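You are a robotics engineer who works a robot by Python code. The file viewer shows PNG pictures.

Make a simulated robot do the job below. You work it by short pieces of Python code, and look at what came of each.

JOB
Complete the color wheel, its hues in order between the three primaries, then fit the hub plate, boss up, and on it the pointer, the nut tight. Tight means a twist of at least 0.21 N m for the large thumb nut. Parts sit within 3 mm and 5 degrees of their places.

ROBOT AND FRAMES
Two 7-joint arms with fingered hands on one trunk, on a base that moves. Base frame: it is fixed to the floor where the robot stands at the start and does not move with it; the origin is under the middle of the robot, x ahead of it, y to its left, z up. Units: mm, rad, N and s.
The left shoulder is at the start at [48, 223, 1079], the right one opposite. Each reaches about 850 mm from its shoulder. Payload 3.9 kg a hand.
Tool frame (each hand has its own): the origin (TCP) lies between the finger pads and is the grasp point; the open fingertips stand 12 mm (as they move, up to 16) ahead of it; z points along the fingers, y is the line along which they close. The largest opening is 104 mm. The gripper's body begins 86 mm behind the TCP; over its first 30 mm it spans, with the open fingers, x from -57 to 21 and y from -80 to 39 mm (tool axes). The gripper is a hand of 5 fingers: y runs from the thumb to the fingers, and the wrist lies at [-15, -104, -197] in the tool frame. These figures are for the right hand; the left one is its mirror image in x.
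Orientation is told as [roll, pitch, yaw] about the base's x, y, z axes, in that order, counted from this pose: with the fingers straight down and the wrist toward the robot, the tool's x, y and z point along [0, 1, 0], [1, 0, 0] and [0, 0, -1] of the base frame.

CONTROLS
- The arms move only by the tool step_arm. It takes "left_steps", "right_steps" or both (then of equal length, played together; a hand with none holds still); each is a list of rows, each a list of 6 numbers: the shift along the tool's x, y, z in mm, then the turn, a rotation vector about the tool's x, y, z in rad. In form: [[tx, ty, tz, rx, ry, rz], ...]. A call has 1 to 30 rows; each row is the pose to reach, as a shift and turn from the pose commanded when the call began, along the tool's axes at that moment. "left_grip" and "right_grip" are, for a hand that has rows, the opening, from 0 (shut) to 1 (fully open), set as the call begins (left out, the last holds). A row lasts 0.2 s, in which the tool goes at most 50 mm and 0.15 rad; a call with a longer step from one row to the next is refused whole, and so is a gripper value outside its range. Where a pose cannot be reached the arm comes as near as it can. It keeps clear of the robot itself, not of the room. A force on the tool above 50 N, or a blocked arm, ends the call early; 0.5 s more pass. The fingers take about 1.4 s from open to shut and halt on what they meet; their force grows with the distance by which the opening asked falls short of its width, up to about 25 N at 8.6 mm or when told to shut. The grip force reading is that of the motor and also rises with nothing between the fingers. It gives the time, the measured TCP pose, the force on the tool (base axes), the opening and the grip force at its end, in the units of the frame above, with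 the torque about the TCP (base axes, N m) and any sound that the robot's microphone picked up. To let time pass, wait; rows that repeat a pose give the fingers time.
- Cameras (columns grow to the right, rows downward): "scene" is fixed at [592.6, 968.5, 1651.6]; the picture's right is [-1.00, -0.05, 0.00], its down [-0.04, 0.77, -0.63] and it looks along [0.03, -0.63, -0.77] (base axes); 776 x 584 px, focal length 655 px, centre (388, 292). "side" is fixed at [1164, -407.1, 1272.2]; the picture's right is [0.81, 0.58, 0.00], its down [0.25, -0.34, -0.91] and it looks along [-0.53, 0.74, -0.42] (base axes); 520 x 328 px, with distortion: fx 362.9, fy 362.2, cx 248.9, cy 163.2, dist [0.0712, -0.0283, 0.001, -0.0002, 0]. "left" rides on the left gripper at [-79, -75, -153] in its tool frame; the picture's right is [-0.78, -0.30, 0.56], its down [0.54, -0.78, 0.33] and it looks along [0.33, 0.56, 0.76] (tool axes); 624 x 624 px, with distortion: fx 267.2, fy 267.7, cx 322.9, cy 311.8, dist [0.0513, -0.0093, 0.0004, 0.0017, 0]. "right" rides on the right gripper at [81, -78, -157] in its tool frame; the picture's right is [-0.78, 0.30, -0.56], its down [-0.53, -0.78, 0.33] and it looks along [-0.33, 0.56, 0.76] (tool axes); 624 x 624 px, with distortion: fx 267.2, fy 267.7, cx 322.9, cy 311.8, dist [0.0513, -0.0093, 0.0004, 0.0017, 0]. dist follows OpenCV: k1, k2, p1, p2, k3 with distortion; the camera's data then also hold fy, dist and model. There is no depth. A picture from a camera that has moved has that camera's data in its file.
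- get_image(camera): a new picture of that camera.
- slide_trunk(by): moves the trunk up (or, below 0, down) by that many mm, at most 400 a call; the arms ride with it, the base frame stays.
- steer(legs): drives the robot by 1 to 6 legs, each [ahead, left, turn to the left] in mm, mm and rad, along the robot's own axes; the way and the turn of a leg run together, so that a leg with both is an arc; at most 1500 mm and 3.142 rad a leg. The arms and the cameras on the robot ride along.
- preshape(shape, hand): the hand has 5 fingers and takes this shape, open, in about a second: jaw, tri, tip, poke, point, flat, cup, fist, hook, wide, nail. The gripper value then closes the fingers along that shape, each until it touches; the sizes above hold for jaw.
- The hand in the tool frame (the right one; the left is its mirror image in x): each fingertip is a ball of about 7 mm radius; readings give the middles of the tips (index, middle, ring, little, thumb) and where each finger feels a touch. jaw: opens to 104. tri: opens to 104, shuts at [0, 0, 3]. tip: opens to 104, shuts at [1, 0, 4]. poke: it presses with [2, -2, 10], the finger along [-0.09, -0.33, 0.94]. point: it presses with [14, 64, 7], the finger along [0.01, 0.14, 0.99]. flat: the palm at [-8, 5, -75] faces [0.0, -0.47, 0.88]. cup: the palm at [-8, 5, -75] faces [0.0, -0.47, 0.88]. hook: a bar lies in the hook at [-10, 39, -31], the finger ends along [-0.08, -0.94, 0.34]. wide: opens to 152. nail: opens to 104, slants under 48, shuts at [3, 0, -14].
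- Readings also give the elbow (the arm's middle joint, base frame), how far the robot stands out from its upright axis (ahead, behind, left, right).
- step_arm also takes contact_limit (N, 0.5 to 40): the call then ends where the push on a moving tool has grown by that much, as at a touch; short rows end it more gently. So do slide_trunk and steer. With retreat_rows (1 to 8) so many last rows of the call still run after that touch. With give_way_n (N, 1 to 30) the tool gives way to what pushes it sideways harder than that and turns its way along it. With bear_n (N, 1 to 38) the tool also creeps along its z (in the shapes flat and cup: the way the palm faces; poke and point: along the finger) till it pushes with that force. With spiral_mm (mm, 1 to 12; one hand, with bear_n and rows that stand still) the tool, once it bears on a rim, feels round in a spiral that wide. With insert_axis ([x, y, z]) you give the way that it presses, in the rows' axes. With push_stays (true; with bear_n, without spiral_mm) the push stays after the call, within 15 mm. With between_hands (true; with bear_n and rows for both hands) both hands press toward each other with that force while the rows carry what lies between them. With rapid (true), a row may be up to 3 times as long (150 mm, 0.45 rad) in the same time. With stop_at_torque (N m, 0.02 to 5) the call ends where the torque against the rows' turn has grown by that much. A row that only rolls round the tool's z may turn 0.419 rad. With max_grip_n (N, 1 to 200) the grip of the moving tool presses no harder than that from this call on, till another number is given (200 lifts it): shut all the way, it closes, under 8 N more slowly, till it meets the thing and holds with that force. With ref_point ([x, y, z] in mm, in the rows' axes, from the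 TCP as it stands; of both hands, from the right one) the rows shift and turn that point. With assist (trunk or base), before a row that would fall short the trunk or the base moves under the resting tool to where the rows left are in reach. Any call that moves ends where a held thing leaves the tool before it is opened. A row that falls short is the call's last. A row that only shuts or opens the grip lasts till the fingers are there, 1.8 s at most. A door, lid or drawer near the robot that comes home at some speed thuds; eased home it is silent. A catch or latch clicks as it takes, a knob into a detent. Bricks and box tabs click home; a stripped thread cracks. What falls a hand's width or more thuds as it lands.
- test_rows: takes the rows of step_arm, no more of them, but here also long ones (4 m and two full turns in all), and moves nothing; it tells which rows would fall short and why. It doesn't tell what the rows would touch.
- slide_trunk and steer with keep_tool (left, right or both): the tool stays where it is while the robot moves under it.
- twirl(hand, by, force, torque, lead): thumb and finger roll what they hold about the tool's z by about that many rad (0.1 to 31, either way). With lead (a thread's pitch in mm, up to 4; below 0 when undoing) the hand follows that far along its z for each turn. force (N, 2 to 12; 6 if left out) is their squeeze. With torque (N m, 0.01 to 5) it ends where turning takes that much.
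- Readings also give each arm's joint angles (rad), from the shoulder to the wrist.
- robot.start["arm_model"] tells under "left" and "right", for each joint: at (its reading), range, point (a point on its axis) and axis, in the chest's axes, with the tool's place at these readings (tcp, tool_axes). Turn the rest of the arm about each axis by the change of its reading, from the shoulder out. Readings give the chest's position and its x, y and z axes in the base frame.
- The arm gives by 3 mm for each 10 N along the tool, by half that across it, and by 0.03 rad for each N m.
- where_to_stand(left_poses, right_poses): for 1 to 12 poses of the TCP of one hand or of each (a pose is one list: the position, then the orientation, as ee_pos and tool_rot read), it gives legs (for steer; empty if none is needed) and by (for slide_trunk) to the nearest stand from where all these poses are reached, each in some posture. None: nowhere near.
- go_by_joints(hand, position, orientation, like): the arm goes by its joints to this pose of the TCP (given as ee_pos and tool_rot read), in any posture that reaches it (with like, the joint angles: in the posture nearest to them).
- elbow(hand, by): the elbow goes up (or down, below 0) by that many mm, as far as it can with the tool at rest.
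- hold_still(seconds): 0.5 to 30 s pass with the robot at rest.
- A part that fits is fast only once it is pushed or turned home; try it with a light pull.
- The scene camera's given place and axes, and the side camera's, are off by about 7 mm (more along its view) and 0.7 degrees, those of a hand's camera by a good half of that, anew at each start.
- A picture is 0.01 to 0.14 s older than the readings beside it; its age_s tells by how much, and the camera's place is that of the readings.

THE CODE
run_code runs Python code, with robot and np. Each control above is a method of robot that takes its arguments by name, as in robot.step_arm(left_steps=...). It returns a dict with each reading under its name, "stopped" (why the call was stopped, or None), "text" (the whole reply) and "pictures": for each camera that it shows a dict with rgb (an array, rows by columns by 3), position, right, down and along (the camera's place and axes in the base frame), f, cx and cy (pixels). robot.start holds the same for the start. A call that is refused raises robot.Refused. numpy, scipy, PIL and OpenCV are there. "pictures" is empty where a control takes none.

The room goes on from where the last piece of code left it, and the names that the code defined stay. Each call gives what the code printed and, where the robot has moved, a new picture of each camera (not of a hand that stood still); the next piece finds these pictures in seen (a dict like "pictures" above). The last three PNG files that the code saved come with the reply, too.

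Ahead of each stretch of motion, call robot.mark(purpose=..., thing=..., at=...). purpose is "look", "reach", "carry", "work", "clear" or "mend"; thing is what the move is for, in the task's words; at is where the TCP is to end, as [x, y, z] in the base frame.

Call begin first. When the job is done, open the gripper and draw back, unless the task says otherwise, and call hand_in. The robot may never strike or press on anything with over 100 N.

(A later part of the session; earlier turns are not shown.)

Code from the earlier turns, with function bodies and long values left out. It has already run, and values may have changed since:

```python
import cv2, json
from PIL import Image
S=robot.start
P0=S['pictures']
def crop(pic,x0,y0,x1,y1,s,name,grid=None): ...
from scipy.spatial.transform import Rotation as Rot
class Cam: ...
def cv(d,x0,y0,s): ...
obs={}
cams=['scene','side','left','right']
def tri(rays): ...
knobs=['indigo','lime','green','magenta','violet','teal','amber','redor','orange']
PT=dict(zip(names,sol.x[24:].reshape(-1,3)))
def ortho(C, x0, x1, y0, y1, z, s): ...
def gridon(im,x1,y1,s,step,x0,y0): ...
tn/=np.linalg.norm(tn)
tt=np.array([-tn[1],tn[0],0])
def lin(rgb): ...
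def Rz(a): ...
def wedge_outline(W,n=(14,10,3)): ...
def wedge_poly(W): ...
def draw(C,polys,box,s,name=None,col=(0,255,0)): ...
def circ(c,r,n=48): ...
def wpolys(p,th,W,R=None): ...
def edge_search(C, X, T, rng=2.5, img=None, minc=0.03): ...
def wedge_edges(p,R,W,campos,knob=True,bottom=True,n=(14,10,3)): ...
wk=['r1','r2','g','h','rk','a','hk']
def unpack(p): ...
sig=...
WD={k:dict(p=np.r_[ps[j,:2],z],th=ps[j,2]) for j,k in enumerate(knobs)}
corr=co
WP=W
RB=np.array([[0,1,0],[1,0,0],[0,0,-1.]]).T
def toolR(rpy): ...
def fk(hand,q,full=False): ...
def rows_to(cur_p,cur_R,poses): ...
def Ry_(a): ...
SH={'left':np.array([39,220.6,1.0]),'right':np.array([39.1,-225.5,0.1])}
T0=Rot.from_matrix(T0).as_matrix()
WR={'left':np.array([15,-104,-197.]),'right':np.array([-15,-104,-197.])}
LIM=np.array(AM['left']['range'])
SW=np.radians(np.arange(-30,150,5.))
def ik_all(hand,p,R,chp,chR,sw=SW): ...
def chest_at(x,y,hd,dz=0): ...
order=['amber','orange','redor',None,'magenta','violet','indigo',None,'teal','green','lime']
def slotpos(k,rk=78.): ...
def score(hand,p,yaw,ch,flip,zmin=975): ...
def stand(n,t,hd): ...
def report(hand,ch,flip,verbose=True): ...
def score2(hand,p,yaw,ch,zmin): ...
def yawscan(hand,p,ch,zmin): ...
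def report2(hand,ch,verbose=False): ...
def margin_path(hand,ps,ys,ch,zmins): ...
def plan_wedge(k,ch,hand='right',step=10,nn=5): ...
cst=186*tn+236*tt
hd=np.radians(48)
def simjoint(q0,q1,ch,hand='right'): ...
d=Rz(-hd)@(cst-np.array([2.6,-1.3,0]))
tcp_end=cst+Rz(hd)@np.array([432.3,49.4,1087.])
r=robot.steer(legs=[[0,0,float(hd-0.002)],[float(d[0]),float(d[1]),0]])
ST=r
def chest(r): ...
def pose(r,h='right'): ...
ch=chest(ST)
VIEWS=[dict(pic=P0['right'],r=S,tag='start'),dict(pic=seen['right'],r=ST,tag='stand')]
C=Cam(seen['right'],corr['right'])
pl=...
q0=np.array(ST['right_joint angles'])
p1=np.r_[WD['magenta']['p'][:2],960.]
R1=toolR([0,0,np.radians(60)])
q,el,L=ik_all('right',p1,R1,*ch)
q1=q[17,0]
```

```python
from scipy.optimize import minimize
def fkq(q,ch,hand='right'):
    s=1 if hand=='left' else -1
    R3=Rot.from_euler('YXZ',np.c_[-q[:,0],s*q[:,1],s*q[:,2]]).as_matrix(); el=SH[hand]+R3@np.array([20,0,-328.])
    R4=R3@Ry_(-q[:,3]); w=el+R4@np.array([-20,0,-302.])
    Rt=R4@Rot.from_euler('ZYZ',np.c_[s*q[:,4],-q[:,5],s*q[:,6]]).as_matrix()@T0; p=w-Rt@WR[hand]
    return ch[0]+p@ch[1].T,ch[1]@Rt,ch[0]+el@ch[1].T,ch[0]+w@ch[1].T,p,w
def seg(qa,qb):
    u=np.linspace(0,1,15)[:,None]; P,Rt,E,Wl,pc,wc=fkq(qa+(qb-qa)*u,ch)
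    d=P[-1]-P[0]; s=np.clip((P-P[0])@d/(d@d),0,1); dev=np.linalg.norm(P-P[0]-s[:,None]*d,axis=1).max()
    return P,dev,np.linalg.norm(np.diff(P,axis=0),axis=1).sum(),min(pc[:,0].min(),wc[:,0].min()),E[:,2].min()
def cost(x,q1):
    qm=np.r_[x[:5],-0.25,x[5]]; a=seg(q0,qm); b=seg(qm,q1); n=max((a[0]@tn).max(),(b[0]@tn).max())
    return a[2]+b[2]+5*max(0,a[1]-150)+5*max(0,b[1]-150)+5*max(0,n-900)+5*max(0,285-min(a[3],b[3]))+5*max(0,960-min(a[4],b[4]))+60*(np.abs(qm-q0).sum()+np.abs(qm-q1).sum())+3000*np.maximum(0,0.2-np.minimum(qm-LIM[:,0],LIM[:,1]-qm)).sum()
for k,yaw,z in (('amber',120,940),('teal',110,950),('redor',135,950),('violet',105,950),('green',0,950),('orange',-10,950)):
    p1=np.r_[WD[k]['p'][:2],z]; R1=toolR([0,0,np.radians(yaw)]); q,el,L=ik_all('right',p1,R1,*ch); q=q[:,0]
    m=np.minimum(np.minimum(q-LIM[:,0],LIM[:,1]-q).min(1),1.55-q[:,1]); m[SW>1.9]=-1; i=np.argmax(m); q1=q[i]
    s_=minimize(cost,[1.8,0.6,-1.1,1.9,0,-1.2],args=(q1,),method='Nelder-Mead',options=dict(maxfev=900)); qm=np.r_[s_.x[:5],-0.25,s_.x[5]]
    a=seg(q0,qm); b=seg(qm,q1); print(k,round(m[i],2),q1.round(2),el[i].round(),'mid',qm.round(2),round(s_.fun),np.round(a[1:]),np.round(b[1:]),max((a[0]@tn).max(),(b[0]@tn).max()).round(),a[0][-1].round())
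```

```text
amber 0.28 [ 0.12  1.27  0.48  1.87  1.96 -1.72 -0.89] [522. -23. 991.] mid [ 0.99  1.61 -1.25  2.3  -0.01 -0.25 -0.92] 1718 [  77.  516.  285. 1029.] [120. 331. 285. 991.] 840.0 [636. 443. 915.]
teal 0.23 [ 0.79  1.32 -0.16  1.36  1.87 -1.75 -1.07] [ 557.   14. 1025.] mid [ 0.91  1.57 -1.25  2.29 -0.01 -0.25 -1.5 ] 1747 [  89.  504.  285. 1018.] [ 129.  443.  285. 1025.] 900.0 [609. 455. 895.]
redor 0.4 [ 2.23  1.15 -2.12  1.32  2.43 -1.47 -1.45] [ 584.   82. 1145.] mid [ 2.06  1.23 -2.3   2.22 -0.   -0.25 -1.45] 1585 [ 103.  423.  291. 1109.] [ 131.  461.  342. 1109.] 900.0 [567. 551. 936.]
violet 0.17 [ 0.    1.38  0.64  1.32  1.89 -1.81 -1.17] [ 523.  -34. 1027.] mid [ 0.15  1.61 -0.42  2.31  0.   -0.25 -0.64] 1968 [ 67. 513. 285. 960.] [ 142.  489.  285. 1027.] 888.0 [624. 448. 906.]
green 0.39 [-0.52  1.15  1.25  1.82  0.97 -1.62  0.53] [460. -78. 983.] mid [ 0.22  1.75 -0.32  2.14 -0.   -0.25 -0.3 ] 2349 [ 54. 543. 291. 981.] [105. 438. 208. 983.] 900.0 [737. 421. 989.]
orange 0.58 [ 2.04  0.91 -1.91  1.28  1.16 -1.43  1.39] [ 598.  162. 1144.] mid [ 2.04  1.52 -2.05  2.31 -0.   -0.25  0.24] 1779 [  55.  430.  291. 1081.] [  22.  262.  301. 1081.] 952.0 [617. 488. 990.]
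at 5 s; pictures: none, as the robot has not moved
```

```python
def cost(x,q1):
    qm=np.r_[x[:5],-0.25,x[5]]; a=seg(q0,qm); b=seg(qm,q1); n=max((a[0]@tn).max(),(b[0]@tn).max())
    return a[2]+b[2]+5*max(0,a[1]-150)+5*max(0,b[1]-150)+5*max(0,n-915)+5*max(0,300-min(a[3],b[3]))+5*max(0,1000-min(a[4],b[4]))+8*max(0,1040-a[0][:,2].min())+8*max(0,965-b[0][:,2].min())+60*(np.abs(qm-q0).sum()+np.abs(qm-q1).sum())+3000*np.maximum(0,0.25-np.minimum(qm-LIM[:,0],LIM[:,1]-qm)).sum()
p1=np.r_[WD['redor']['p'][:2]+[-15,-15],975]; R1=toolR([0,0,np.radians(115)]); q,el,L=ik_all('right',p1,R1,*ch); q1=q[24,0]; print(q1,el[24],L)
s_=minimize(cost,[2.0,0.9,-1.8,2.1,0,-1.45],args=(q1,),method='Nelder-Mead',options=dict(maxfev=2500)); qm=np.r_[s_.x[:5],-0.25,s_.x[5]]
a=seg(q0,qm); b=seg(qm,q1); print(qm.round(2),round(s_.fun),np.round(a[1:]),np.round(b[1:]))
print(np.c_[a[0]@tn,a[0]@tt,a[0][:,2]][::2].round().tolist(),np.c_[b[0]@tn,b[0]@tt,b[0][:,2]][::2].round().tolist())
def rpy(R): return [float(v) for v in Rot.from_matrix(R@RB.T).as_euler('xyz')]
Pm,Rm,*_=fkq(qm[None],ch); print(Pm,rpy(Rm[0]))
print([ (round(x[0],2),x[1],x[2]) for x in plan_wedge('redor',ch)[:8]])
for x in plan_wedge('redor',ch)[2][3]: print(x)
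```

```text
[ 2.332  1.326 -2.05   1.556  2.25  -1.339 -0.996] [ 565.384   28.422 1128.561] 477.23884132726954
[ 2.4   1.28 -2.05  2.26  0.   -0.25 -1.  ] 1664 [  84.  431.  291. 1144.] [ 145.  500.  311. 1129.]
[[562.0, 460.0, 1087.0], [542.0, 451.0, 1065.0], [515.0, 441.0, 1065.0], [499.0, 435.0, 1091.0], [511.0, 430.0, 1137.0], [561.0, 412.0, 1188.0], [642.0, 367.0, 1218.0], [729.0, 291.0, 1205.0]] [[729.0, 291.0, 1205.0], [811.0, 240.0, 1184.0], [869.0, 182.0, 1140.0], [894.0, 128.0, 1083.0], [887.0, 88.0, 1027.0], [856.0, 67.0, 984.0], [812.0, 63.0, 965.0], [765.0, 69.0, 975.0]]
[[ 557.197  553.328 1204.665]] [-2.68532745654754, 0.7786244665432065, 1.8969186000439309]
[(np.float64(0.47), 150, -14), (np.float64(0.44), 160, -4), (np.float64(0.43), 130, -34), (np.float64(0.42), 140, -24), (np.float64(0.37), 120, -44), (np.float64(0.26), -70, 126), (np.float64(0.24), 110, -54), (np.float64(0.17), -80, 116)]
(np.float64(70.0), 513, array([ 1.  ,  1.11, -0.69,  1.37,  1.86, -1.55, -1.29]), array([577.,  79., 989.]))
(np.float64(65.0), 457, array([ 1.  ,  1.12, -0.58,  1.65,  1.53, -1.32, -0.37]), array([578.,  76., 994.]))
(np.float64(75.0), 426, array([ 1.35,  1.07, -1.05,  1.79,  1.05, -1.29,  0.67]), array([ 595.,  113., 1028.]))
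(np.float64(105.0), 470, array([ 1.99,  0.74, -1.92,  1.59,  1.13, -1.41,  1.62]), array([ 596.,  222., 1144.]))
(np.float64(120.0), 578, array([ 1.88,  0.26, -2.12,  0.96,  1.44, -1.58,  2.1 ]), array([ 542.,  367., 1123.]))
at 5 s; pictures: none, as the robot has not moved
```

```python
def F(v): return [float(x) for x in v]
def show(r,h='right'):
    print('stopped:',r['stopped'],'| t',r['time_s'],'pos',r[h+'_ee_pos'],'rot',r[h+'_tool_rot'],'F',r[h+'_force'],'M',r[h+'_moment'],'gap',r[h+'_finger_gap'],'ff',r[h+'_finger_force'])
    print('   q',r[h+'_joint angles'],'elbow',r[h+'_elbow'],'chest',r['chest position'])
    known=('time_s','left_','right_','trunk','robot x','stands','chest')
    for l in r['text'].split('\n'):
        if not l.startswith(known) or 'touch' in l or 'mean' in l: print('   >>',l)
robot.mark(purpose="reach",thing="red-orange wedge",at=F(WD['redor']['p']+[0,0,12]))
r=robot.preshape(shape='tip',hand='right'); show(r); print(r['right_fingertips'])
try:
    r=robot.go_by_joints(hand='right',position=F(Pm[0]),orientation=rpy(Rm[0]),like=F(qm)); show(r)
    if r['stopped'] is None and r['right_joint angles'][5]<0.1 and abs(r['right_joint angles'][4])<0.8:
        r=robot.go_by_joints(hand='right',position=F(p1),orientation=rpy(R1),like=F(q1)); show(r)
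except robot.Refused as e: print('refused',e)
ST=r
```

```text
stopped: None | t 5.6 pos [335.6, 644.9, 1088.0] rot [-0.003, 0.003, 0.833] F [0.7, 0.7, -0.8] M [-0.02, 0.03, -0.04] gap 102.0 ff 0.1
   q [2.047, 0.162, -1.255, 1.765, -1.822, 1.878, -1.627] elbow [509.2, 381.1, 1195.5] chest [82.4, 298.9, 1084.1]
[[0.1, 56.6, 3.8], [-8.8, -4.0, -42.7], [-25.4, -8.2, -50.6], [-37.0, -8.7, -56.9], [-0.2, -59.2, 2.3]]
refused it found no way there; nothing moved
at 6 s; pictures: scene, side
```

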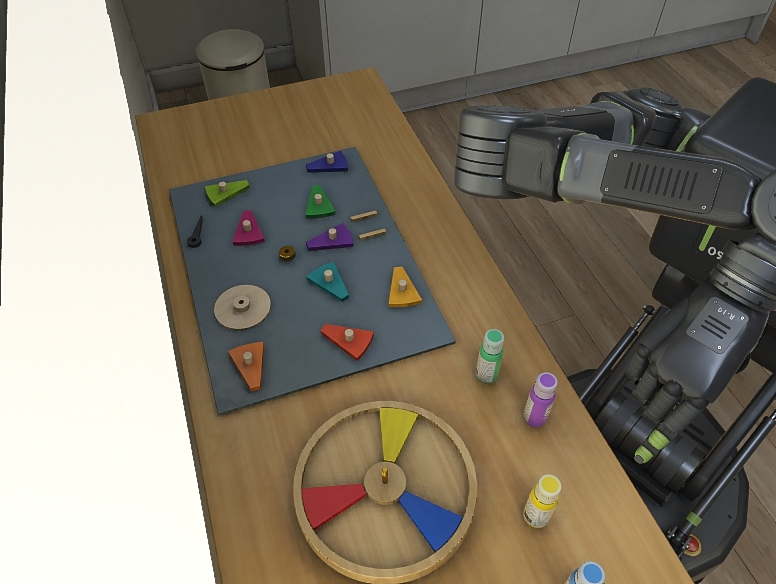

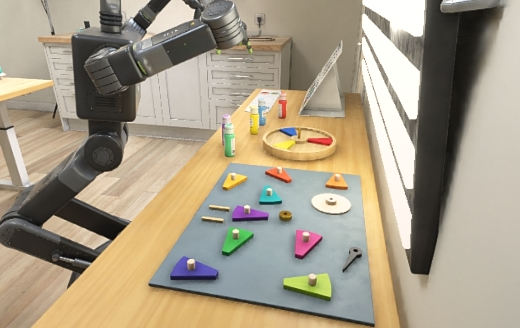

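```python
ST=r
pc,Rc=pose(ST)
def tr(poses,h='right',st=None):
    pc,Rc=pose(st or ST,h); rr=robot.test_rows(**{h+'_steps':rows_to(pc,Rc,poses)}); return rr['text'].split('\n')[0]
print(tr([(Pm[0],Rm[0])]))
u=np.linspace(0,1,16)[1:,None]; P,Rt,*_=fkq(q0+(qm-q0)*u,ch); print(tr(list(zip(P,Rt))))
P2,Rt2,*_=fkq(qm+(q1-qm)*u,ch); print(tr(list(zip(P,Rt))+list(zip(P2,Rt2))))
print(tr([(p1,R1)]))
print(fkq(q0[None],ch)[0],pc)
```

```text
every row is in reach
every row is in reach
right hand would fall short: row 16, 17, 18, 19, 20, 21, 22, 23, 24, 25, 26, 27, 28, 29, 30 (row 16: joint 5, 7 at its end (1 is at the shoulder); short by 6.0 mm and 0.785 rad; another posture of the arm reaches the last pose; with assist the robot looks for a place from which the rows are in reach)
right hand would fall short: row 1 (row 1: joint 7 at its end (1 is at the shoulder); short by 161.0 mm and 0.419 rad; another posture of the arm reaches the last pose; with assist the robot looks for a place from which the rows are in reach)
[[ 337.099  643.536 1086.741]] [ 335.6  644.9 1088. ]
at 6 s; pictures: scene, side
```

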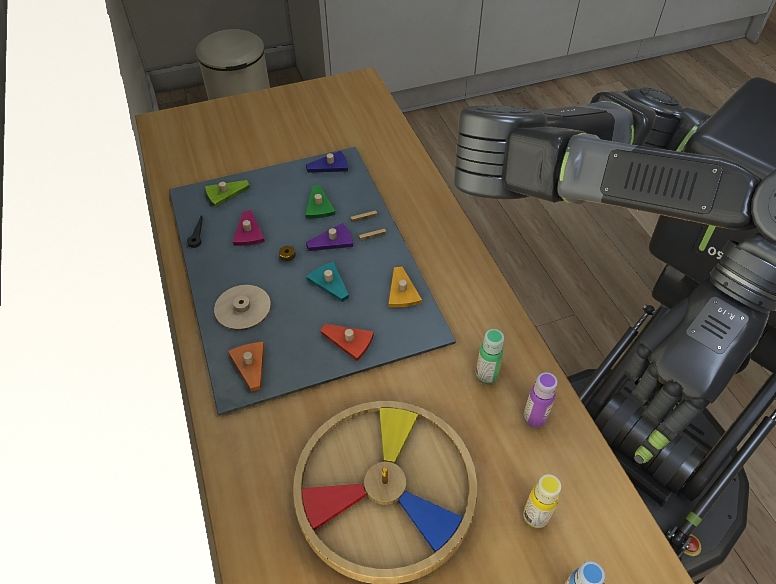

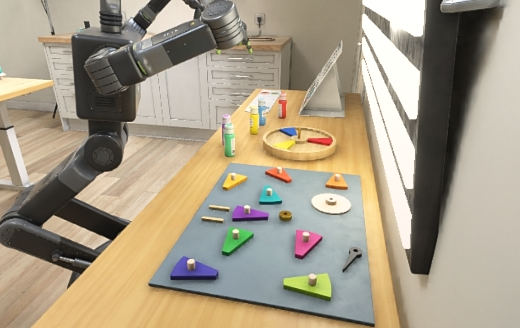

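```python
ch=chest(ST)
p1=np.r_[WD['redor']['p'][:2]+[-25,-15],1020]; R1=toolR([0,0,np.radians(105)]); q,el,L=ik_all('right',p1,R1,*ch); q1=q[24,0]; print(q1,el[24],L)
try:
    r=robot.go_by_joints(hand='right',position=F(p1),orientation=rpy(R1),like=F(q1)); show(r); ST=r
except robot.Refused as e: print('refused',e)
```

```text
[ 2.666  1.311 -2.304  1.623  2.241 -1.292 -0.769] [ 552.437   15.474 1153.517] 463.1161736274736
stopped: None | t 12.3 pos [667.0, 363.5, 1018.9] rot [-0.001, -0.005, 1.833] F [-0.3, 0.0, -0.2] M [0.0, -0.01, -0.02] gap 101.9 ff 0.0
   q [2.534, 1.34, -2.128, 1.625, 2.194, -1.332, -0.744] elbow [555.1, 16.0, 1139.0] chest [85.1, 297.8, 1082.0]
at 12 s; pictures: scene, right, side
```

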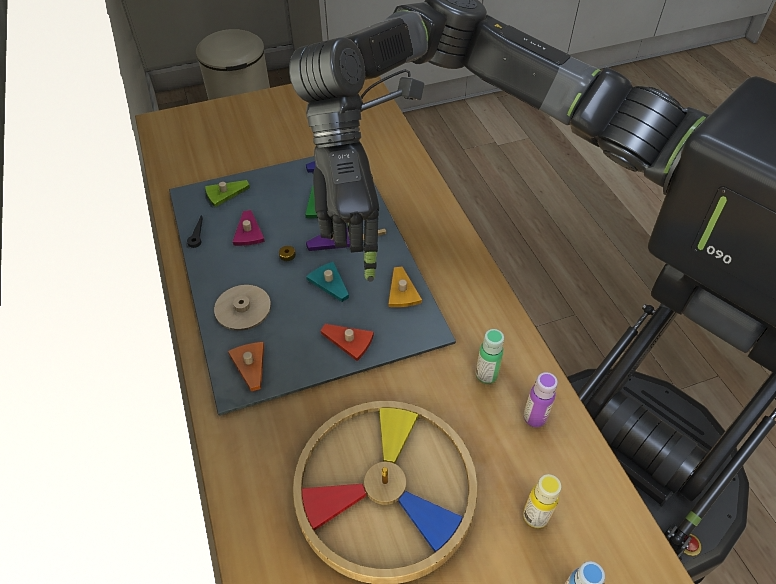

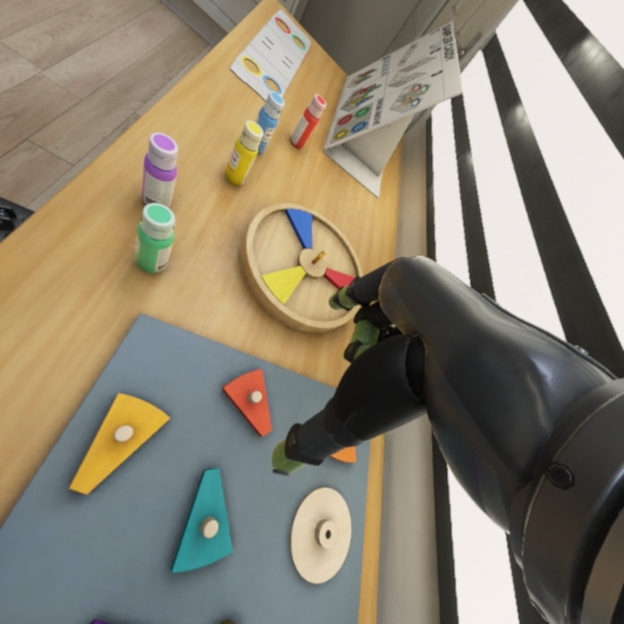

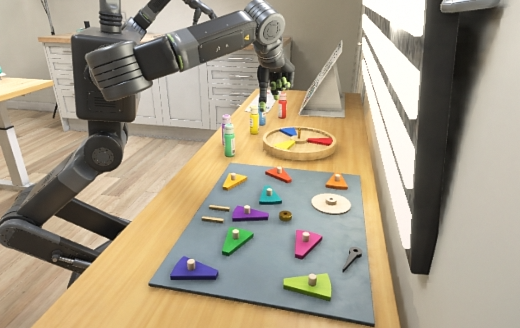

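```python
VIEWS.append(dict(pic=seen['right'],r=ST,tag='hover1'))
for v in VIEWS:
    p,R=pose(v['r']); C=Cam(v['pic']); print(R.T@(C.pos-p),Rot.from_matrix(R.T@C.R).as_rotvec(), (fkq(np.array(v['r']['right_joint angles'])[None],chest(v['r']))[0][0]-p).round(1))
crop(seen['right'],230,190,380,345,7,'a.png',10)
crop(VIEWS[1]['pic'],290,290,400,420,7,'b.png',10)
crop(seen['side'],255,120,345,165,12,'c.png',10)
```

```text
[  80.963  -79.277 -157.983] [-0.673  0.672  2.506] [-1.2 -3.   0.8]
[  80.42   -78.    -157.054] [-0.673  0.675  2.504] [ 2.5 -2.5 -0.4]
[  79.926  -77.322 -158.169] [-0.675  0.672  2.506] [ 2.1 -2.1 -0.5]
at 12 s; pictures: a.png, b.png, c.png
```

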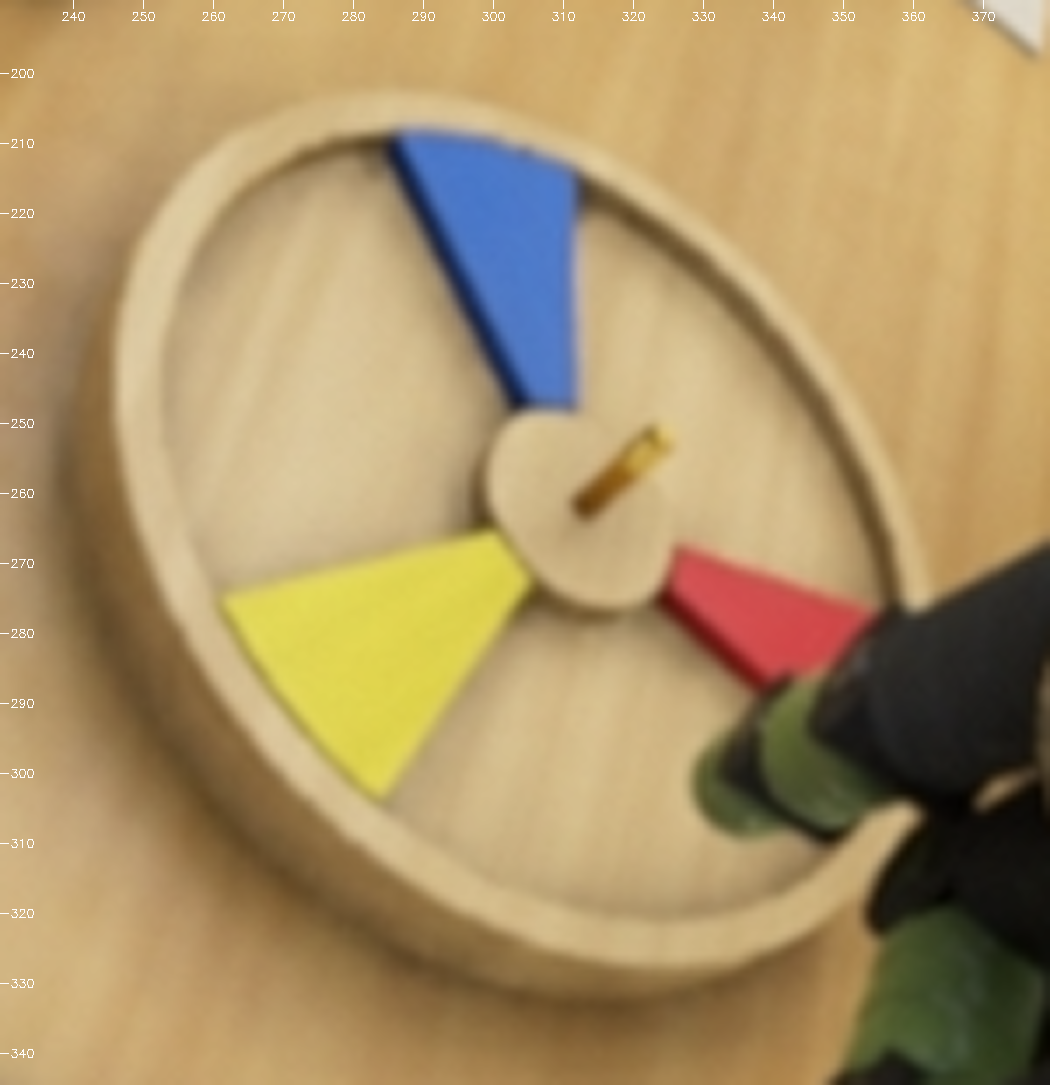

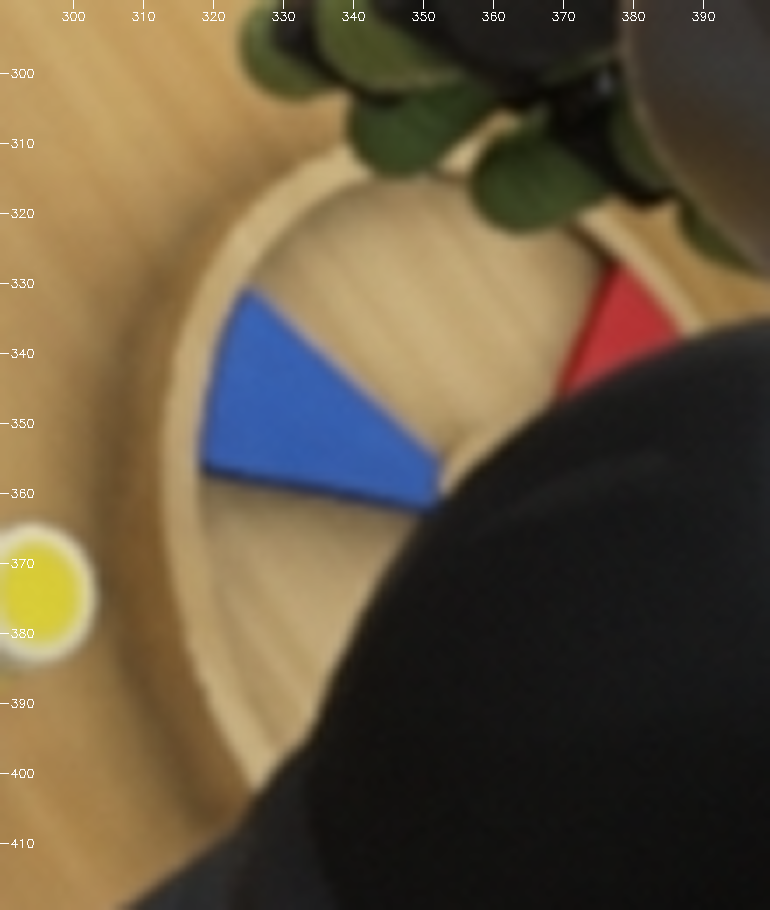

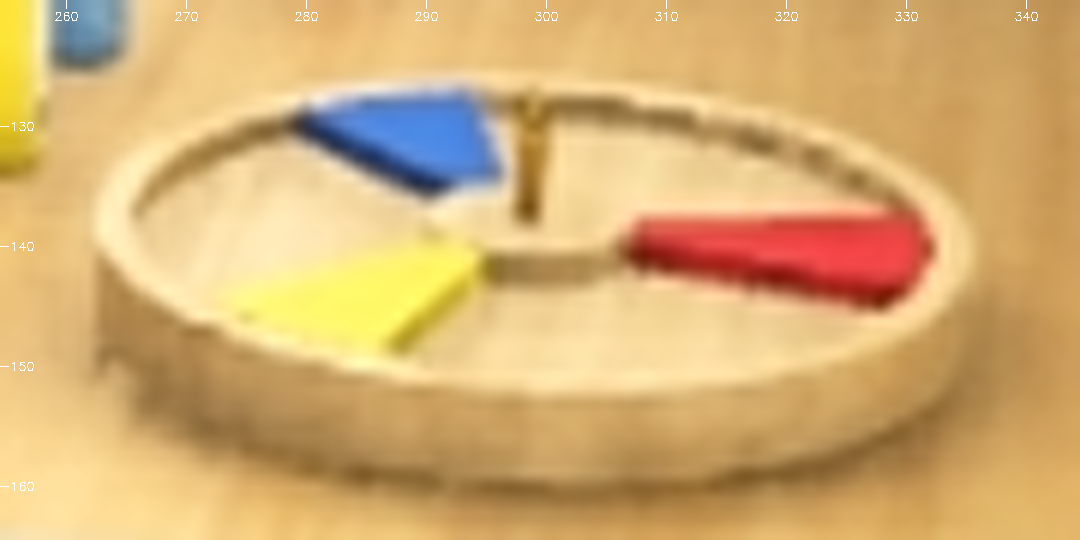

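```python
from scipy.sparse import lil_matrix
HAND_POLY=np.array([[378,300],[382,272],[400,256],[425,256],[480,292],[560,340],[624,372],[624,624],[530,624],[508,535],[460,480],[428,420],[385,440],[345,445],[335,410],[352,365],[375,340]])
def handmask(rgb):
    hsv=cv2.cvtColor(np.ascontiguousarray(rgb),cv2.COLOR_RGB2HSV); Hh,Ss,V=[hsv[...,i].astype(int) for i in range(3)]
    m=np.zeros(rgb.shape[:2],np.uint8); cv2.fillPoly(m,[HAND_POLY],1)
    reg=np.zeros_like(m); reg[255:480,265:440]=1
    dark=((V<62)&((Ss<150)|(V<30)))|((V<105)&(Ss<60))
    m2=((m>0)|(dark&(reg>0))).astype(np.uint8); m2=cv2.morphologyEx(m2,cv2.MORPH_OPEN,np.ones((3,3),np.uint8))
    n,lab=cv2.connectedComponents(m2); m2=(lab==lab[450,550]).astype(np.uint8)
    return m2
def tipmask(C,r,m,rad=10.5):
    p,R=pose(r); ft=np.array(r['right_fingertips'])
    for i in (0,4):
        for back in (0,8,16):
            X=p+R@(ft[i]+[0,(0.35 if i==0 else -0.35)*back,-back]); uv=C.proj(X); dd=np.linalg.norm(X-C.pos); cv2.circle(m,(int(uv[0]),int(uv[1])),int(rad*C.fx/dd+1),1,-1)
    for i in (1,2,3):
        X=p+R@ft[i]; uv=C.proj(X); dd=np.linalg.norm(X-C.pos); cv2.circle(m,(int(uv[0]),int(uv[1])),int(rad*C.fx/dd+1),1,-1)
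    return m
def vmask(v,C):
    if v['cam']!='right': return v.get('mask')
    m=tipmask(C,v['r'],handmask(v['pic']['rgb'])); return cv2.dilate(m,np.ones((5,5),np.uint8))
def circle_edges(c,r,n=60):
    a=np.linspace(0,2*np.pi,n,endpoint=False); d=np.c_[np.cos(a),np.sin(a),0*a]; return np.array(c)+d*r,np.c_[-d[:,1],d[:,0],0*a],d
G={}   # global parameters
for c in cams: G['cam_'+c]=corr[c].copy()
G['W']=np.array([30.0,109.8,0.7,8.9,78.3,6.3,15.7]); G['zmat']=np.array([819.0])
for k in knobs: G['w_'+k]=np.r_[WD[k]['p'][:2],WD[k]['th']]
G['wheel']=np.array([622.5,615.8,833.0,np.radians(-97.6)]); G['wdim']=np.array([123.,111.,28.5,0.,0.,34.,3.]) # Ro,Ri,Rh,dzrim,dzhub,stud h,stud r
G['plate']=np.array([872.8,320.9,46.,-6.]) # x,y,R,dz to wedge top
G['dprim']=np.zeros(1)
def Wd_(G): return dict(zip(wk,G['W']))
def getcam(v,G):
    co=G['cam_'+v['cam']].copy()
    if 'v_'+v['tag'] in G and v['cam']=='right': co=co+G['v_'+v['tag']]
    return Cam(v['pic'],co)
def obj_edges(name,G,cp,full=True):
    W=Wd_(G)
    if name.startswith('w_'):
        x=G[name]; return wedge_edges(np.r_[x[:2],G['zmat'][0]],Rz(x[2]),W,cp)
    if name.startswith('s_'):   # wedge seated in the wheel
        x=G[name]; return wedge_edges(np.r_[x[:2],G['wheel'][2]+G['dprim'][0]],Rz(x[2]),W,cp,bottom=False)
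    if name.startswith('prim'):
        i=int(name[4]); th=G['wheel'][3]+i*2*np.pi/3; R=Rz(th); E,T,vis=wedge_edges(G['wheel'][:3]+R@[W['rk'],0,0],R,W,cp,knob=False,bottom=False); return E,T,vis
    c=G['wheel'][:3]; d=G['wdim']
    if name=='rimo': E,T,N=circle_edges(c+[0,0,d[3]],d[0],72); return E,T,np.ones(72,bool)
    if name=='rimi':
        E,T,N=circle_edges(c+[0,0,d[3]],d[1],72); a=(np.arctan2(N[:,1],N[:,0])-G['wheel'][3]+np.pi/3)%(2*np.pi/3)-np.pi/3; return E,T,np.abs(a)>0.32
    if name=='hubc':
        E,T,N=circle_edges(c+[0,0,d[4]],d[2],36); a=(np.arctan2(N[:,1],N[:,0])-G['wheel'][3]+np.pi/3)%(2*np.pi/3)-np.pi/3
        u=(cp-c)[:2]/np.linalg.norm((cp-c)[:2]); return E,T,(np.abs(a)>0.35)&(N[:,:2]@u>-0.93)
    if name=='stud':
        e=np.array([-(cp-c)[1],(cp-c)[0],0]); e/=np.linalg.norm(e); E=np.array([c+sg*e*d[6]+[0,0,z] for sg in (1,-1) for z in (3,6,9,12,15,18)]); return E,np.tile([0,0,1.],(12,1)),np.ones(12,bool)
    if name=='plate':
        x=G['plate']; E,T,N=circle_edges([x[0],x[1],G['zmat'][0]+x[3]],x[2],48); return E,T,np.ones(48,bool)
def measure(v,G,rng):
    C=getcam(v,G); mk=vmask(v,C); M={}
    for name in v['objs']:
        E,T,vis=obj_edges(name,G,C.pos); m,n,b,ok=edge_search(C,E,T,rng); ok&=vis
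        if mk is not None:
            ij=np.clip(m.round().astype(int),0,np.array(mk.shape[::-1])-1); ok&=mk[ij[:,1],ij[:,0]]==0
        if ok.sum()>=3: M[name]=(m,n,ok)
    v['M']=M
def vres(v,G):
    C=getcam(v,G); r=[np.zeros(0)]
    for name,(m,n,ok) in v['M'].items():
        E,T,vis=obj_edges(name,G,C.pos); r.append(((C.proj(E[ok])-m[ok])*n[ok]).sum(1)/v.get('sig',0.35))
    for name,uv in v.get('pts',{}).items(): r.append((C.proj(G[name])-uv)/0.5)
    return np.concatenate(r)
PRI={'cam_'+c:(np.zeros(6),np.r_[sig[c][0],[sig[c][1]]*3]) for c in cams}
PRI['dprim']=(np.zeros(1),np.array([0.3]))
def solve(views,keys,rngs=(3,2,1.5),iters=4,verbose=True):
    for rng in rngs:
        for v in views:
            if rng or 'M' not in v: measure(v,G,rng)
        offs=np.cumsum([0]+[len(G[k]) for k in keys]); N=offs[-1]
        for it in range(iters):
            H=np.zeros((N,N)); g=np.zeros(N)
            for v in views:
                r0=vres(v,G)
                if len(r0)==0: continue
                w=1/(1+(r0/1.5)**2); cols=[];J=[]
                for ki,k in enumerate(keys):
                    if k.startswith('cam_') and k!='cam_'+v['cam']: continue
                    if k.startswith('v_') and (k!='v_'+v['tag'] or v['cam']!='right'): continue
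                    if k[:2] in('w_','s_','p_','h_') and k not in v['M'] and k not in v.get('pts',{}): continue
                    for j in range(len(G[k])):
                        e=1e-4; G[k][j]+=e; J.append((vres(v,G)-r0)/e); G[k][j]-=e; cols.append(offs[ki]+j)
                if not cols: continue
                J=np.array(J).T; H[np.ix_(cols,cols)]+=J.T@(J*w[:,None]); g[cols]+=J.T@(w*r0)
            for ki,k in enumerate(keys):
                ix=np.arange(offs[ki],offs[ki+1])
                if k in PRI: mu,sg=PRI[k]; H[ix,ix]+=1/sg**2; g[ix]+=(G[k]-mu)/sg**2
                else: H[ix,ix]+=1e-2
            dx=-np.linalg.solve(H,g)
            for ki,k in enumerate(keys): G[k]=G[k]+dx[offs[ki]:offs[ki+1]]
    cov=np.sqrt(np.diag(np.linalg.inv(H))); SD={k:cov[offs[i]:offs[i+1]] for i,k in enumerate(keys)}
    if verbose: print('res',[(v['cam'][:2]+v['tag'],len(vres(v,G)),round(float(np.median(np.abs(vres(v,G)))*v.get('sig',0.35)*1.48),2)) for v in views])
    return SD
WH=['prim0','prim1','prim2','rimo','rimi','hubc','stud']; WK=['w_'+k for k in knobs]
lm=np.zeros((624,624),np.uint8); cv2.fillPoly(lm,[np.array([[0,340],[245,250],[325,280],[323,302],[292,305],[288,322],[280,325],[305,345],[375,430],[300,624],[0,624]])],1)
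V=[dict(cam='scene',tag='s0',pic=P0['scene'],objs=WK+WH+['plate']),dict(cam='side',tag='s0',pic=P0['side'],objs=WK+['prim0','prim1','prim2','plate'],sig=0.45),dict(cam='left',tag='s0',pic=P0['left'],objs=WK+['prim0','rimo','rimi','plate'],mask=lm),
   dict(cam='right',tag='r0',pic=P0['right'],r=S,objs=WK+['plate']),dict(cam='right',tag='r1',pic=VIEWS[1]['pic'],r=VIEWS[1]['r'],objs=['w_redor','w_amber','w_teal','w_violet','prim2','rimo','rimi']),
   dict(cam='right',tag='r2',pic=VIEWS[2]['pic'],r=VIEWS[2]['r'],objs=['w_redor','w_amber','w_teal','plate']+WH)]
# seed with picked points
for k in ('redor','amber','teal','violet','stud'): G['p_'+k]=np.r_[WD[k]['p']+[0,0,15.7]] if k!='stud' else PT['stud'].copy()
for k in ('lime','indigo','orange'): G['p_'+k]=WD[k]['p']+[0,0,15.7]
for v,c in zip(V[:4],cams): v['pts']={'p_'+k:obs[c][k] for k in ('redor','amber','teal','violet','stud','lime','indigo','orange') if k in obs[c]}
V[4]['pts']={'p_'+k:u for k,u in cv(dict(redor=(236,260),amber=(240,706),teal=(417,528),violet=(533,810)),380,420,5).items()}
V[5]['pts']={'p_redor':np.array([256.5,396.5]),'p_amber':np.array([123.,433.5]),'p_teal':np.array([210.5,527.5]),'p_stud':np.array([230+660/7-.5,190+436/7-.5])}
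for v in V: v['M']={}
sd=solve(V,['cam_'+c for c in cams]+[k for k in G if k.startswith('p_')],rngs=(0,))
for k in G:
    if k[:2] in('ca','p_'): print(k,G[k],sd[k])
```

```text
res [('scs0', 16, 0.14), ('sis0', 16, 0.14), ('les0', 16, 0.09), ('rir0', 14, 0.11), ('rir1', 8, 0.12), ('rir2', 8, 0.11)]
cam_scene [-2.655 -0.583 -5.172 -0.001 -0.007 -0.002] [2.985 3.105 4.209 0.003 0.003 0.003]
cam_side [-0.793  1.646  7.434 -0.    -0.006 -0.002] [2.705 2.991 3.902 0.003 0.003 0.004]
cam_left [ -0.627   4.855 -13.002  -0.004   0.      0.003] [1.703 1.512 2.314 0.003 0.003 0.002]
cam_right [ 1.152 -0.889  7.151 -0.     0.004  0.003] [1.568 1.223 1.591 0.002 0.002 0.001]
p_redor [692.4   381.65  831.941] [0.789 0.645 2.142]
p_amber [613.106 275.919 831.738] [0.745 0.42  2.13 ]
p_teal [737.947 261.282 831.413] [0.959 0.503 2.173]
p_violet [741.347 163.585 831.685] [1.207 0.691 2.204]
p_stud [622.216 618.751 866.327] [0.808 1.299 2.339]
p_lime [961.93   51.563 831.614] [1.743 0.979 2.311]
p_indigo [768.568 -42.322 831.536] [1.492 1.071 2.283]
p_orange [841.434 431.342 832.415] [1.234 0.99  2.253]
at 12 s; pictures: none, as the robot has not moved
```

```python
for k in knobs: G['w_'+k][:2]+=[0.3,2.0]
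G['zmat'][0]=816.0; G['wheel'][:3]=[622.5,619.5,831.5]; G['plate'][:2]+=[0.5,2]
for v in V: v['pts']={}
KEYS=['cam_'+c for c in cams]+['W','zmat']+WK+['wheel','wdim','plate']
sd=solve(V,KEYS,rngs=(3,2,1.5,1.2),iters=3)
for k in KEYS: print(k,G[k],sd[k])
def wheelpolys(G,slots=False):
    c=G['wheel'][:3]; d=G['wdim']; W=Wd_(G); pl=[circ(c+[0,0,d[3]],d[0],96),circ(c+[0,0,d[3]],d[1],96),circ(c+[0,0,d[4]],d[2]),circ(c+[0,0,d[5]],d[6])]
    for i in (range(12) if slots else (0,4,8)):
        R=Rz(G['wheel'][3]+i*np.pi/6); pl.append(c+(wedge_poly(W)+[W['rk'],0,0])@R.T)
    return pl
draw(getcam(V[0],G),wheelpolys(G),(280,390,490,584),6,'a.png'); draw(getcam(V[5],G),wheelpolys(G),(230,190,380,345),7,'b.png');
```

```text
res [('scs0', 943, 0.17), ('sis0', 780, 0.16), ('les0', 790, 0.12), ('rir0', 655, 0.16), ('rir1', 344, 0.19), ('rir2', 455, 0.19)]
cam_scene [-3.472 -0.922 -9.485 -0.    -0.006 -0.001] [0.566 1.323 1.528 0.    0.001 0.   ]
cam_side [ 0.697  2.892  5.403  0.001 -0.007 -0.   ] [0.547 1.777 0.967 0.001 0.001 0.001]
cam_left [ -2.041   6.76  -15.56   -0.001   0.002   0.003] [1.11  0.701 1.5   0.001 0.001 0.   ]
cam_right [0.505 0.072 6.402 0.001 0.006 0.003] [1.086 0.645 1.462 0.    0.    0.   ]
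W [ 30.091 110.763   0.636   8.84   78.894   6.504  15.755] [0.091 0.074 0.025 0.055 0.085 0.031 0.088]
zmat [816.305] [1.92]
w_indigo [769.817 -44.429  -2.779] [0.184 0.135 0.003]
w_lime [964.023  49.151   0.539] [0.196 0.146 0.004]
w_green [778.827  74.223   1.802] [0.149 0.117 0.003]
w_magenta [898.58  149.808   1.791] [0.162 0.124 0.003]
w_violet [742.413 162.618  -2.699] [0.134 0.094 0.003]
w_teal [738.658 260.349  -0.872] [0.108 0.077 0.002]
w_amber [613.219 275.557   1.768] [0.087 0.07  0.002]
w_redor [692.632 381.105   2.733] [0.097 0.082 0.002]
w_orange [842.546 431.477  -1.198] [0.13  0.128 0.003]
wheel [622.754 619.738 830.107  -1.697] [0.076 0.1   1.923 0.001]
wdim [121.728 110.934  27.733  -0.383   0.113  34.      3.759] [ 0.06   0.065  0.092  0.118  0.275 10.     0.109]
plate [875.396 322.408  46.133  -4.5  ] [0.141 0.103 0.047 0.115]
at 12 s; pictures: a.png, b.png
```

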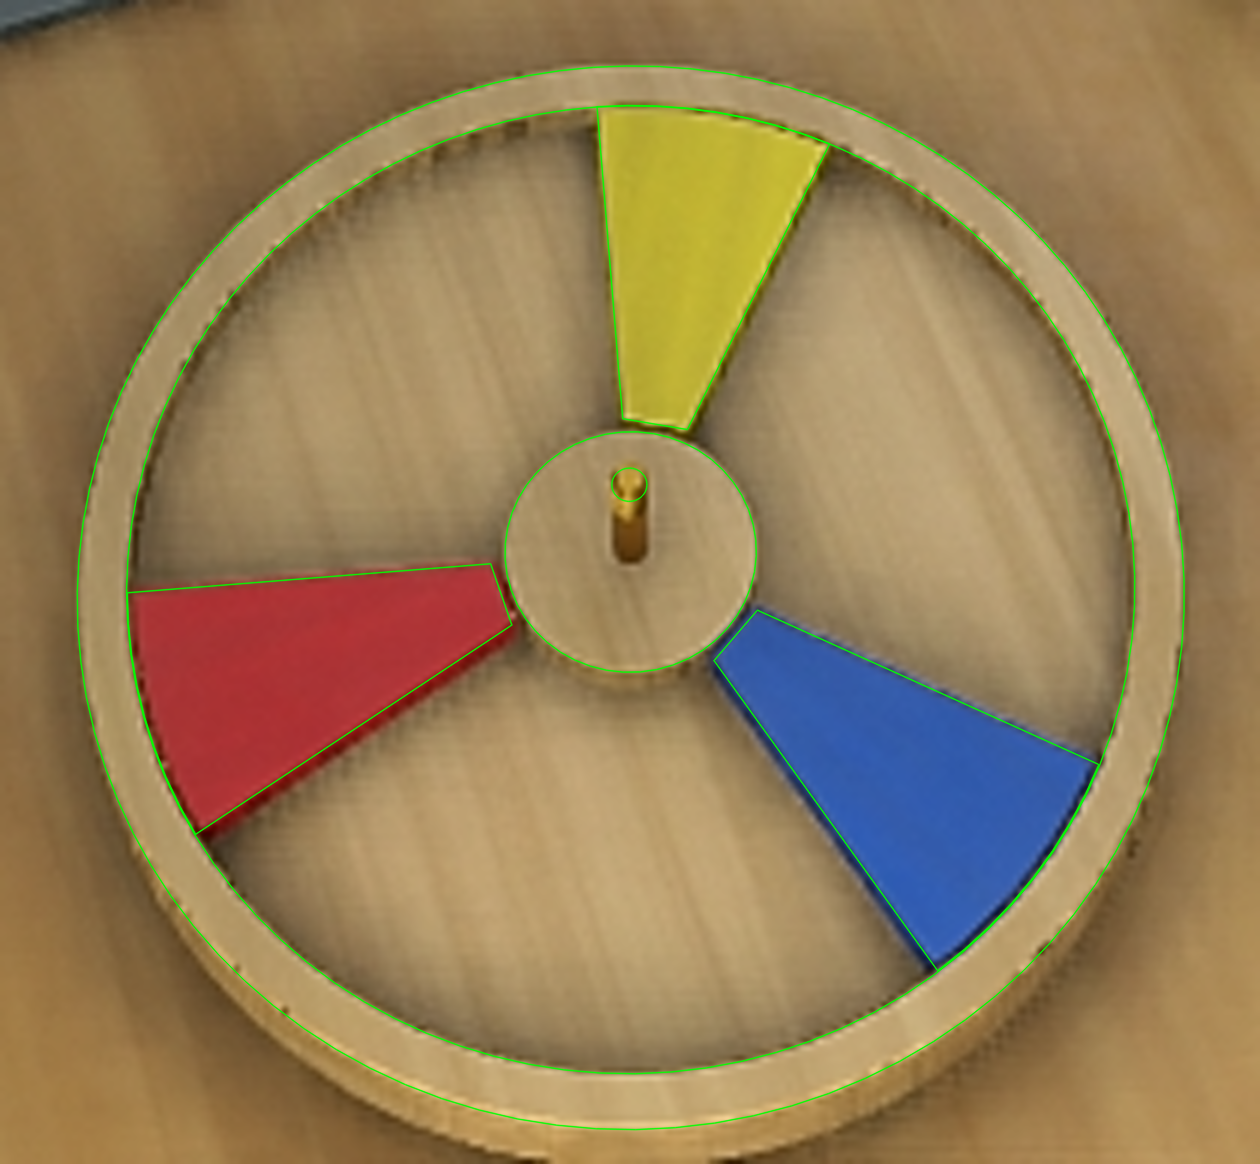

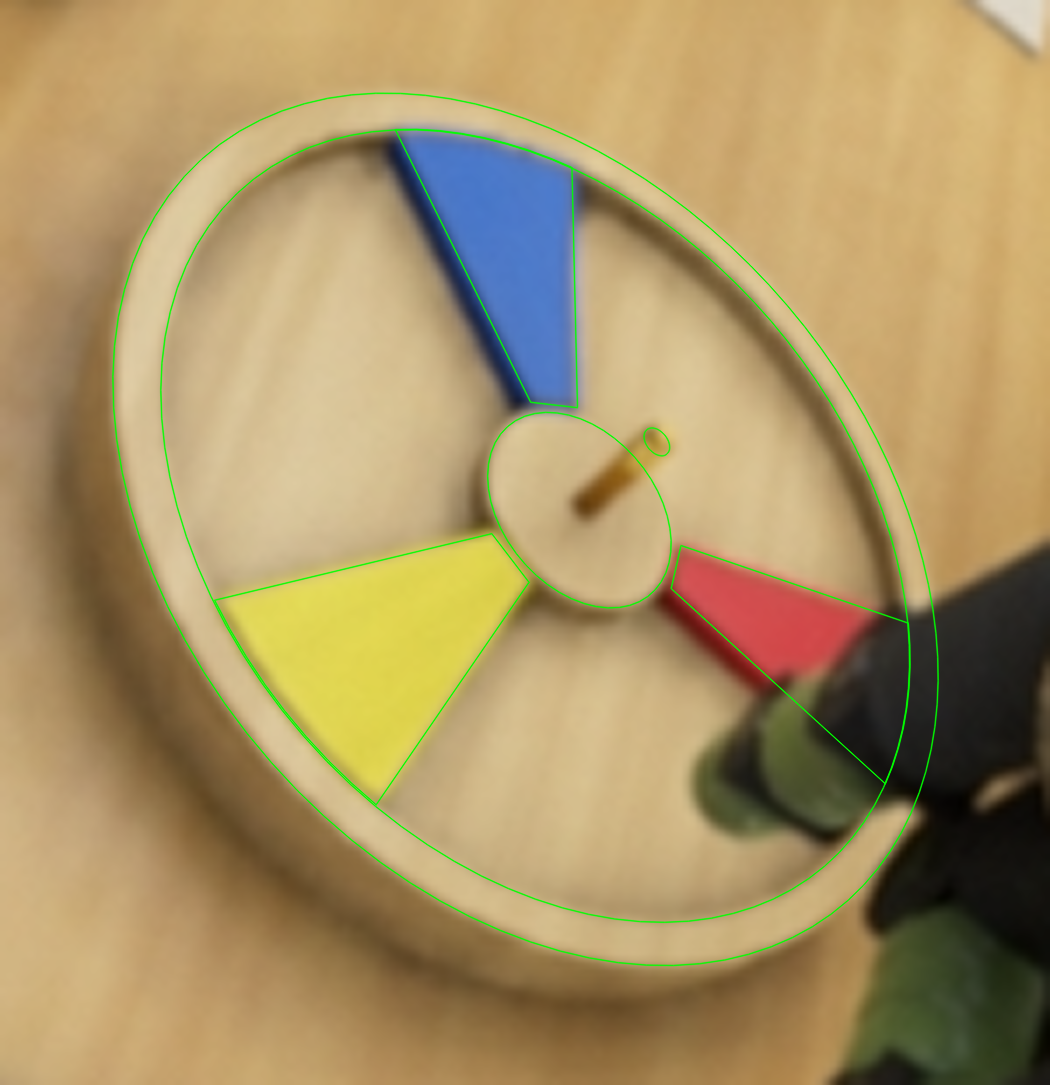

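```python
def ballpoly(C,X,rad):
    v=X-C.pos; v/=np.linalg.norm(v); e1=np.cross(v,[0,0,1.]); e1/=np.linalg.norm(e1); e2=np.cross(v,e1); a=np.linspace(0,2*np.pi,40,endpoint=False)
    return X+rad*(np.cos(a)[:,None]*e1+np.sin(a)[:,None]*e2)
CT=np.array([80.6,-78.1,-157.4])
v=V[5]; C=getcam(v,G); p,R=pose(ST); ft=np.array(ST['right_fingertips']); print(ft)
c1=draw(C,[ballpoly(C,p+R@ft[i],7) for i in (0,4)],(260,270,400,490),5)
Cs=Cam(seen['scene'],G['cam_scene']); c2=draw(Cs,[ballpoly(Cs,p+R@ft[i],7) for i in (0,4)],(320,180,430,290),10)
Image.fromarray(np.hstack([c1,c2])).save('a.png')
def wpos(k): return np.r_[G['w_'+k][:2],G['zmat'][0]],G['w_'+k][2]
def slot(k):
    th=G['wheel'][3]+np.pi/6*(order.index(k)+1); return G['wheel'][:3]+78.5*np.array([np.cos(th),np.sin(th),0]),th
def arcpath(pa,ya,pb,yb,n,lift=0):
    u=np.linspace(0,1,n+1)[1:]
    return [(pa+(pb-pa)*s+[0,0,lift*np.sin(np.pi*s)],toolR([0,0,ya+(yb-ya)*s])) for s in u]
a,tha=wpos('redor'); b,thb=slot('redor'); d=(thb-tha)%(2*np.pi)-2*np.pi; print(np.degrees(d))
for y in (110,120,130,140,150,160):
    y=np.radians(y); path=[(a+[0,0,60],toolR([0,0,y])),(a+[0,0,13],toolR([0,0,y])),(a+[0,0,50],toolR([0,0,y]))]+arcpath(a+[0,0,50],y,b+[0,0,40],y+d,8,30)+[(b+[0,0,4],toolR([0,0,y+d]))]
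    print(np.degrees(y),tr(path))
```

```text
[[  0.1  56.6   3.8]
 [ -9.2  -4.  -47.4]
 [-25.2  -7.  -55.2]
 [-36.4  -8.1 -61.8]
 [ -0.3 -59.8   2. ]]
-163.8049673868328
110.0 every row is in reach
119.99999999999999 every row is in reach
130.0 every row is in reach
140.0 every row is in reach
150.0 every row is in reach
160.0 every row is in reach
at 12 s; pictures: scene, side, a.png
```

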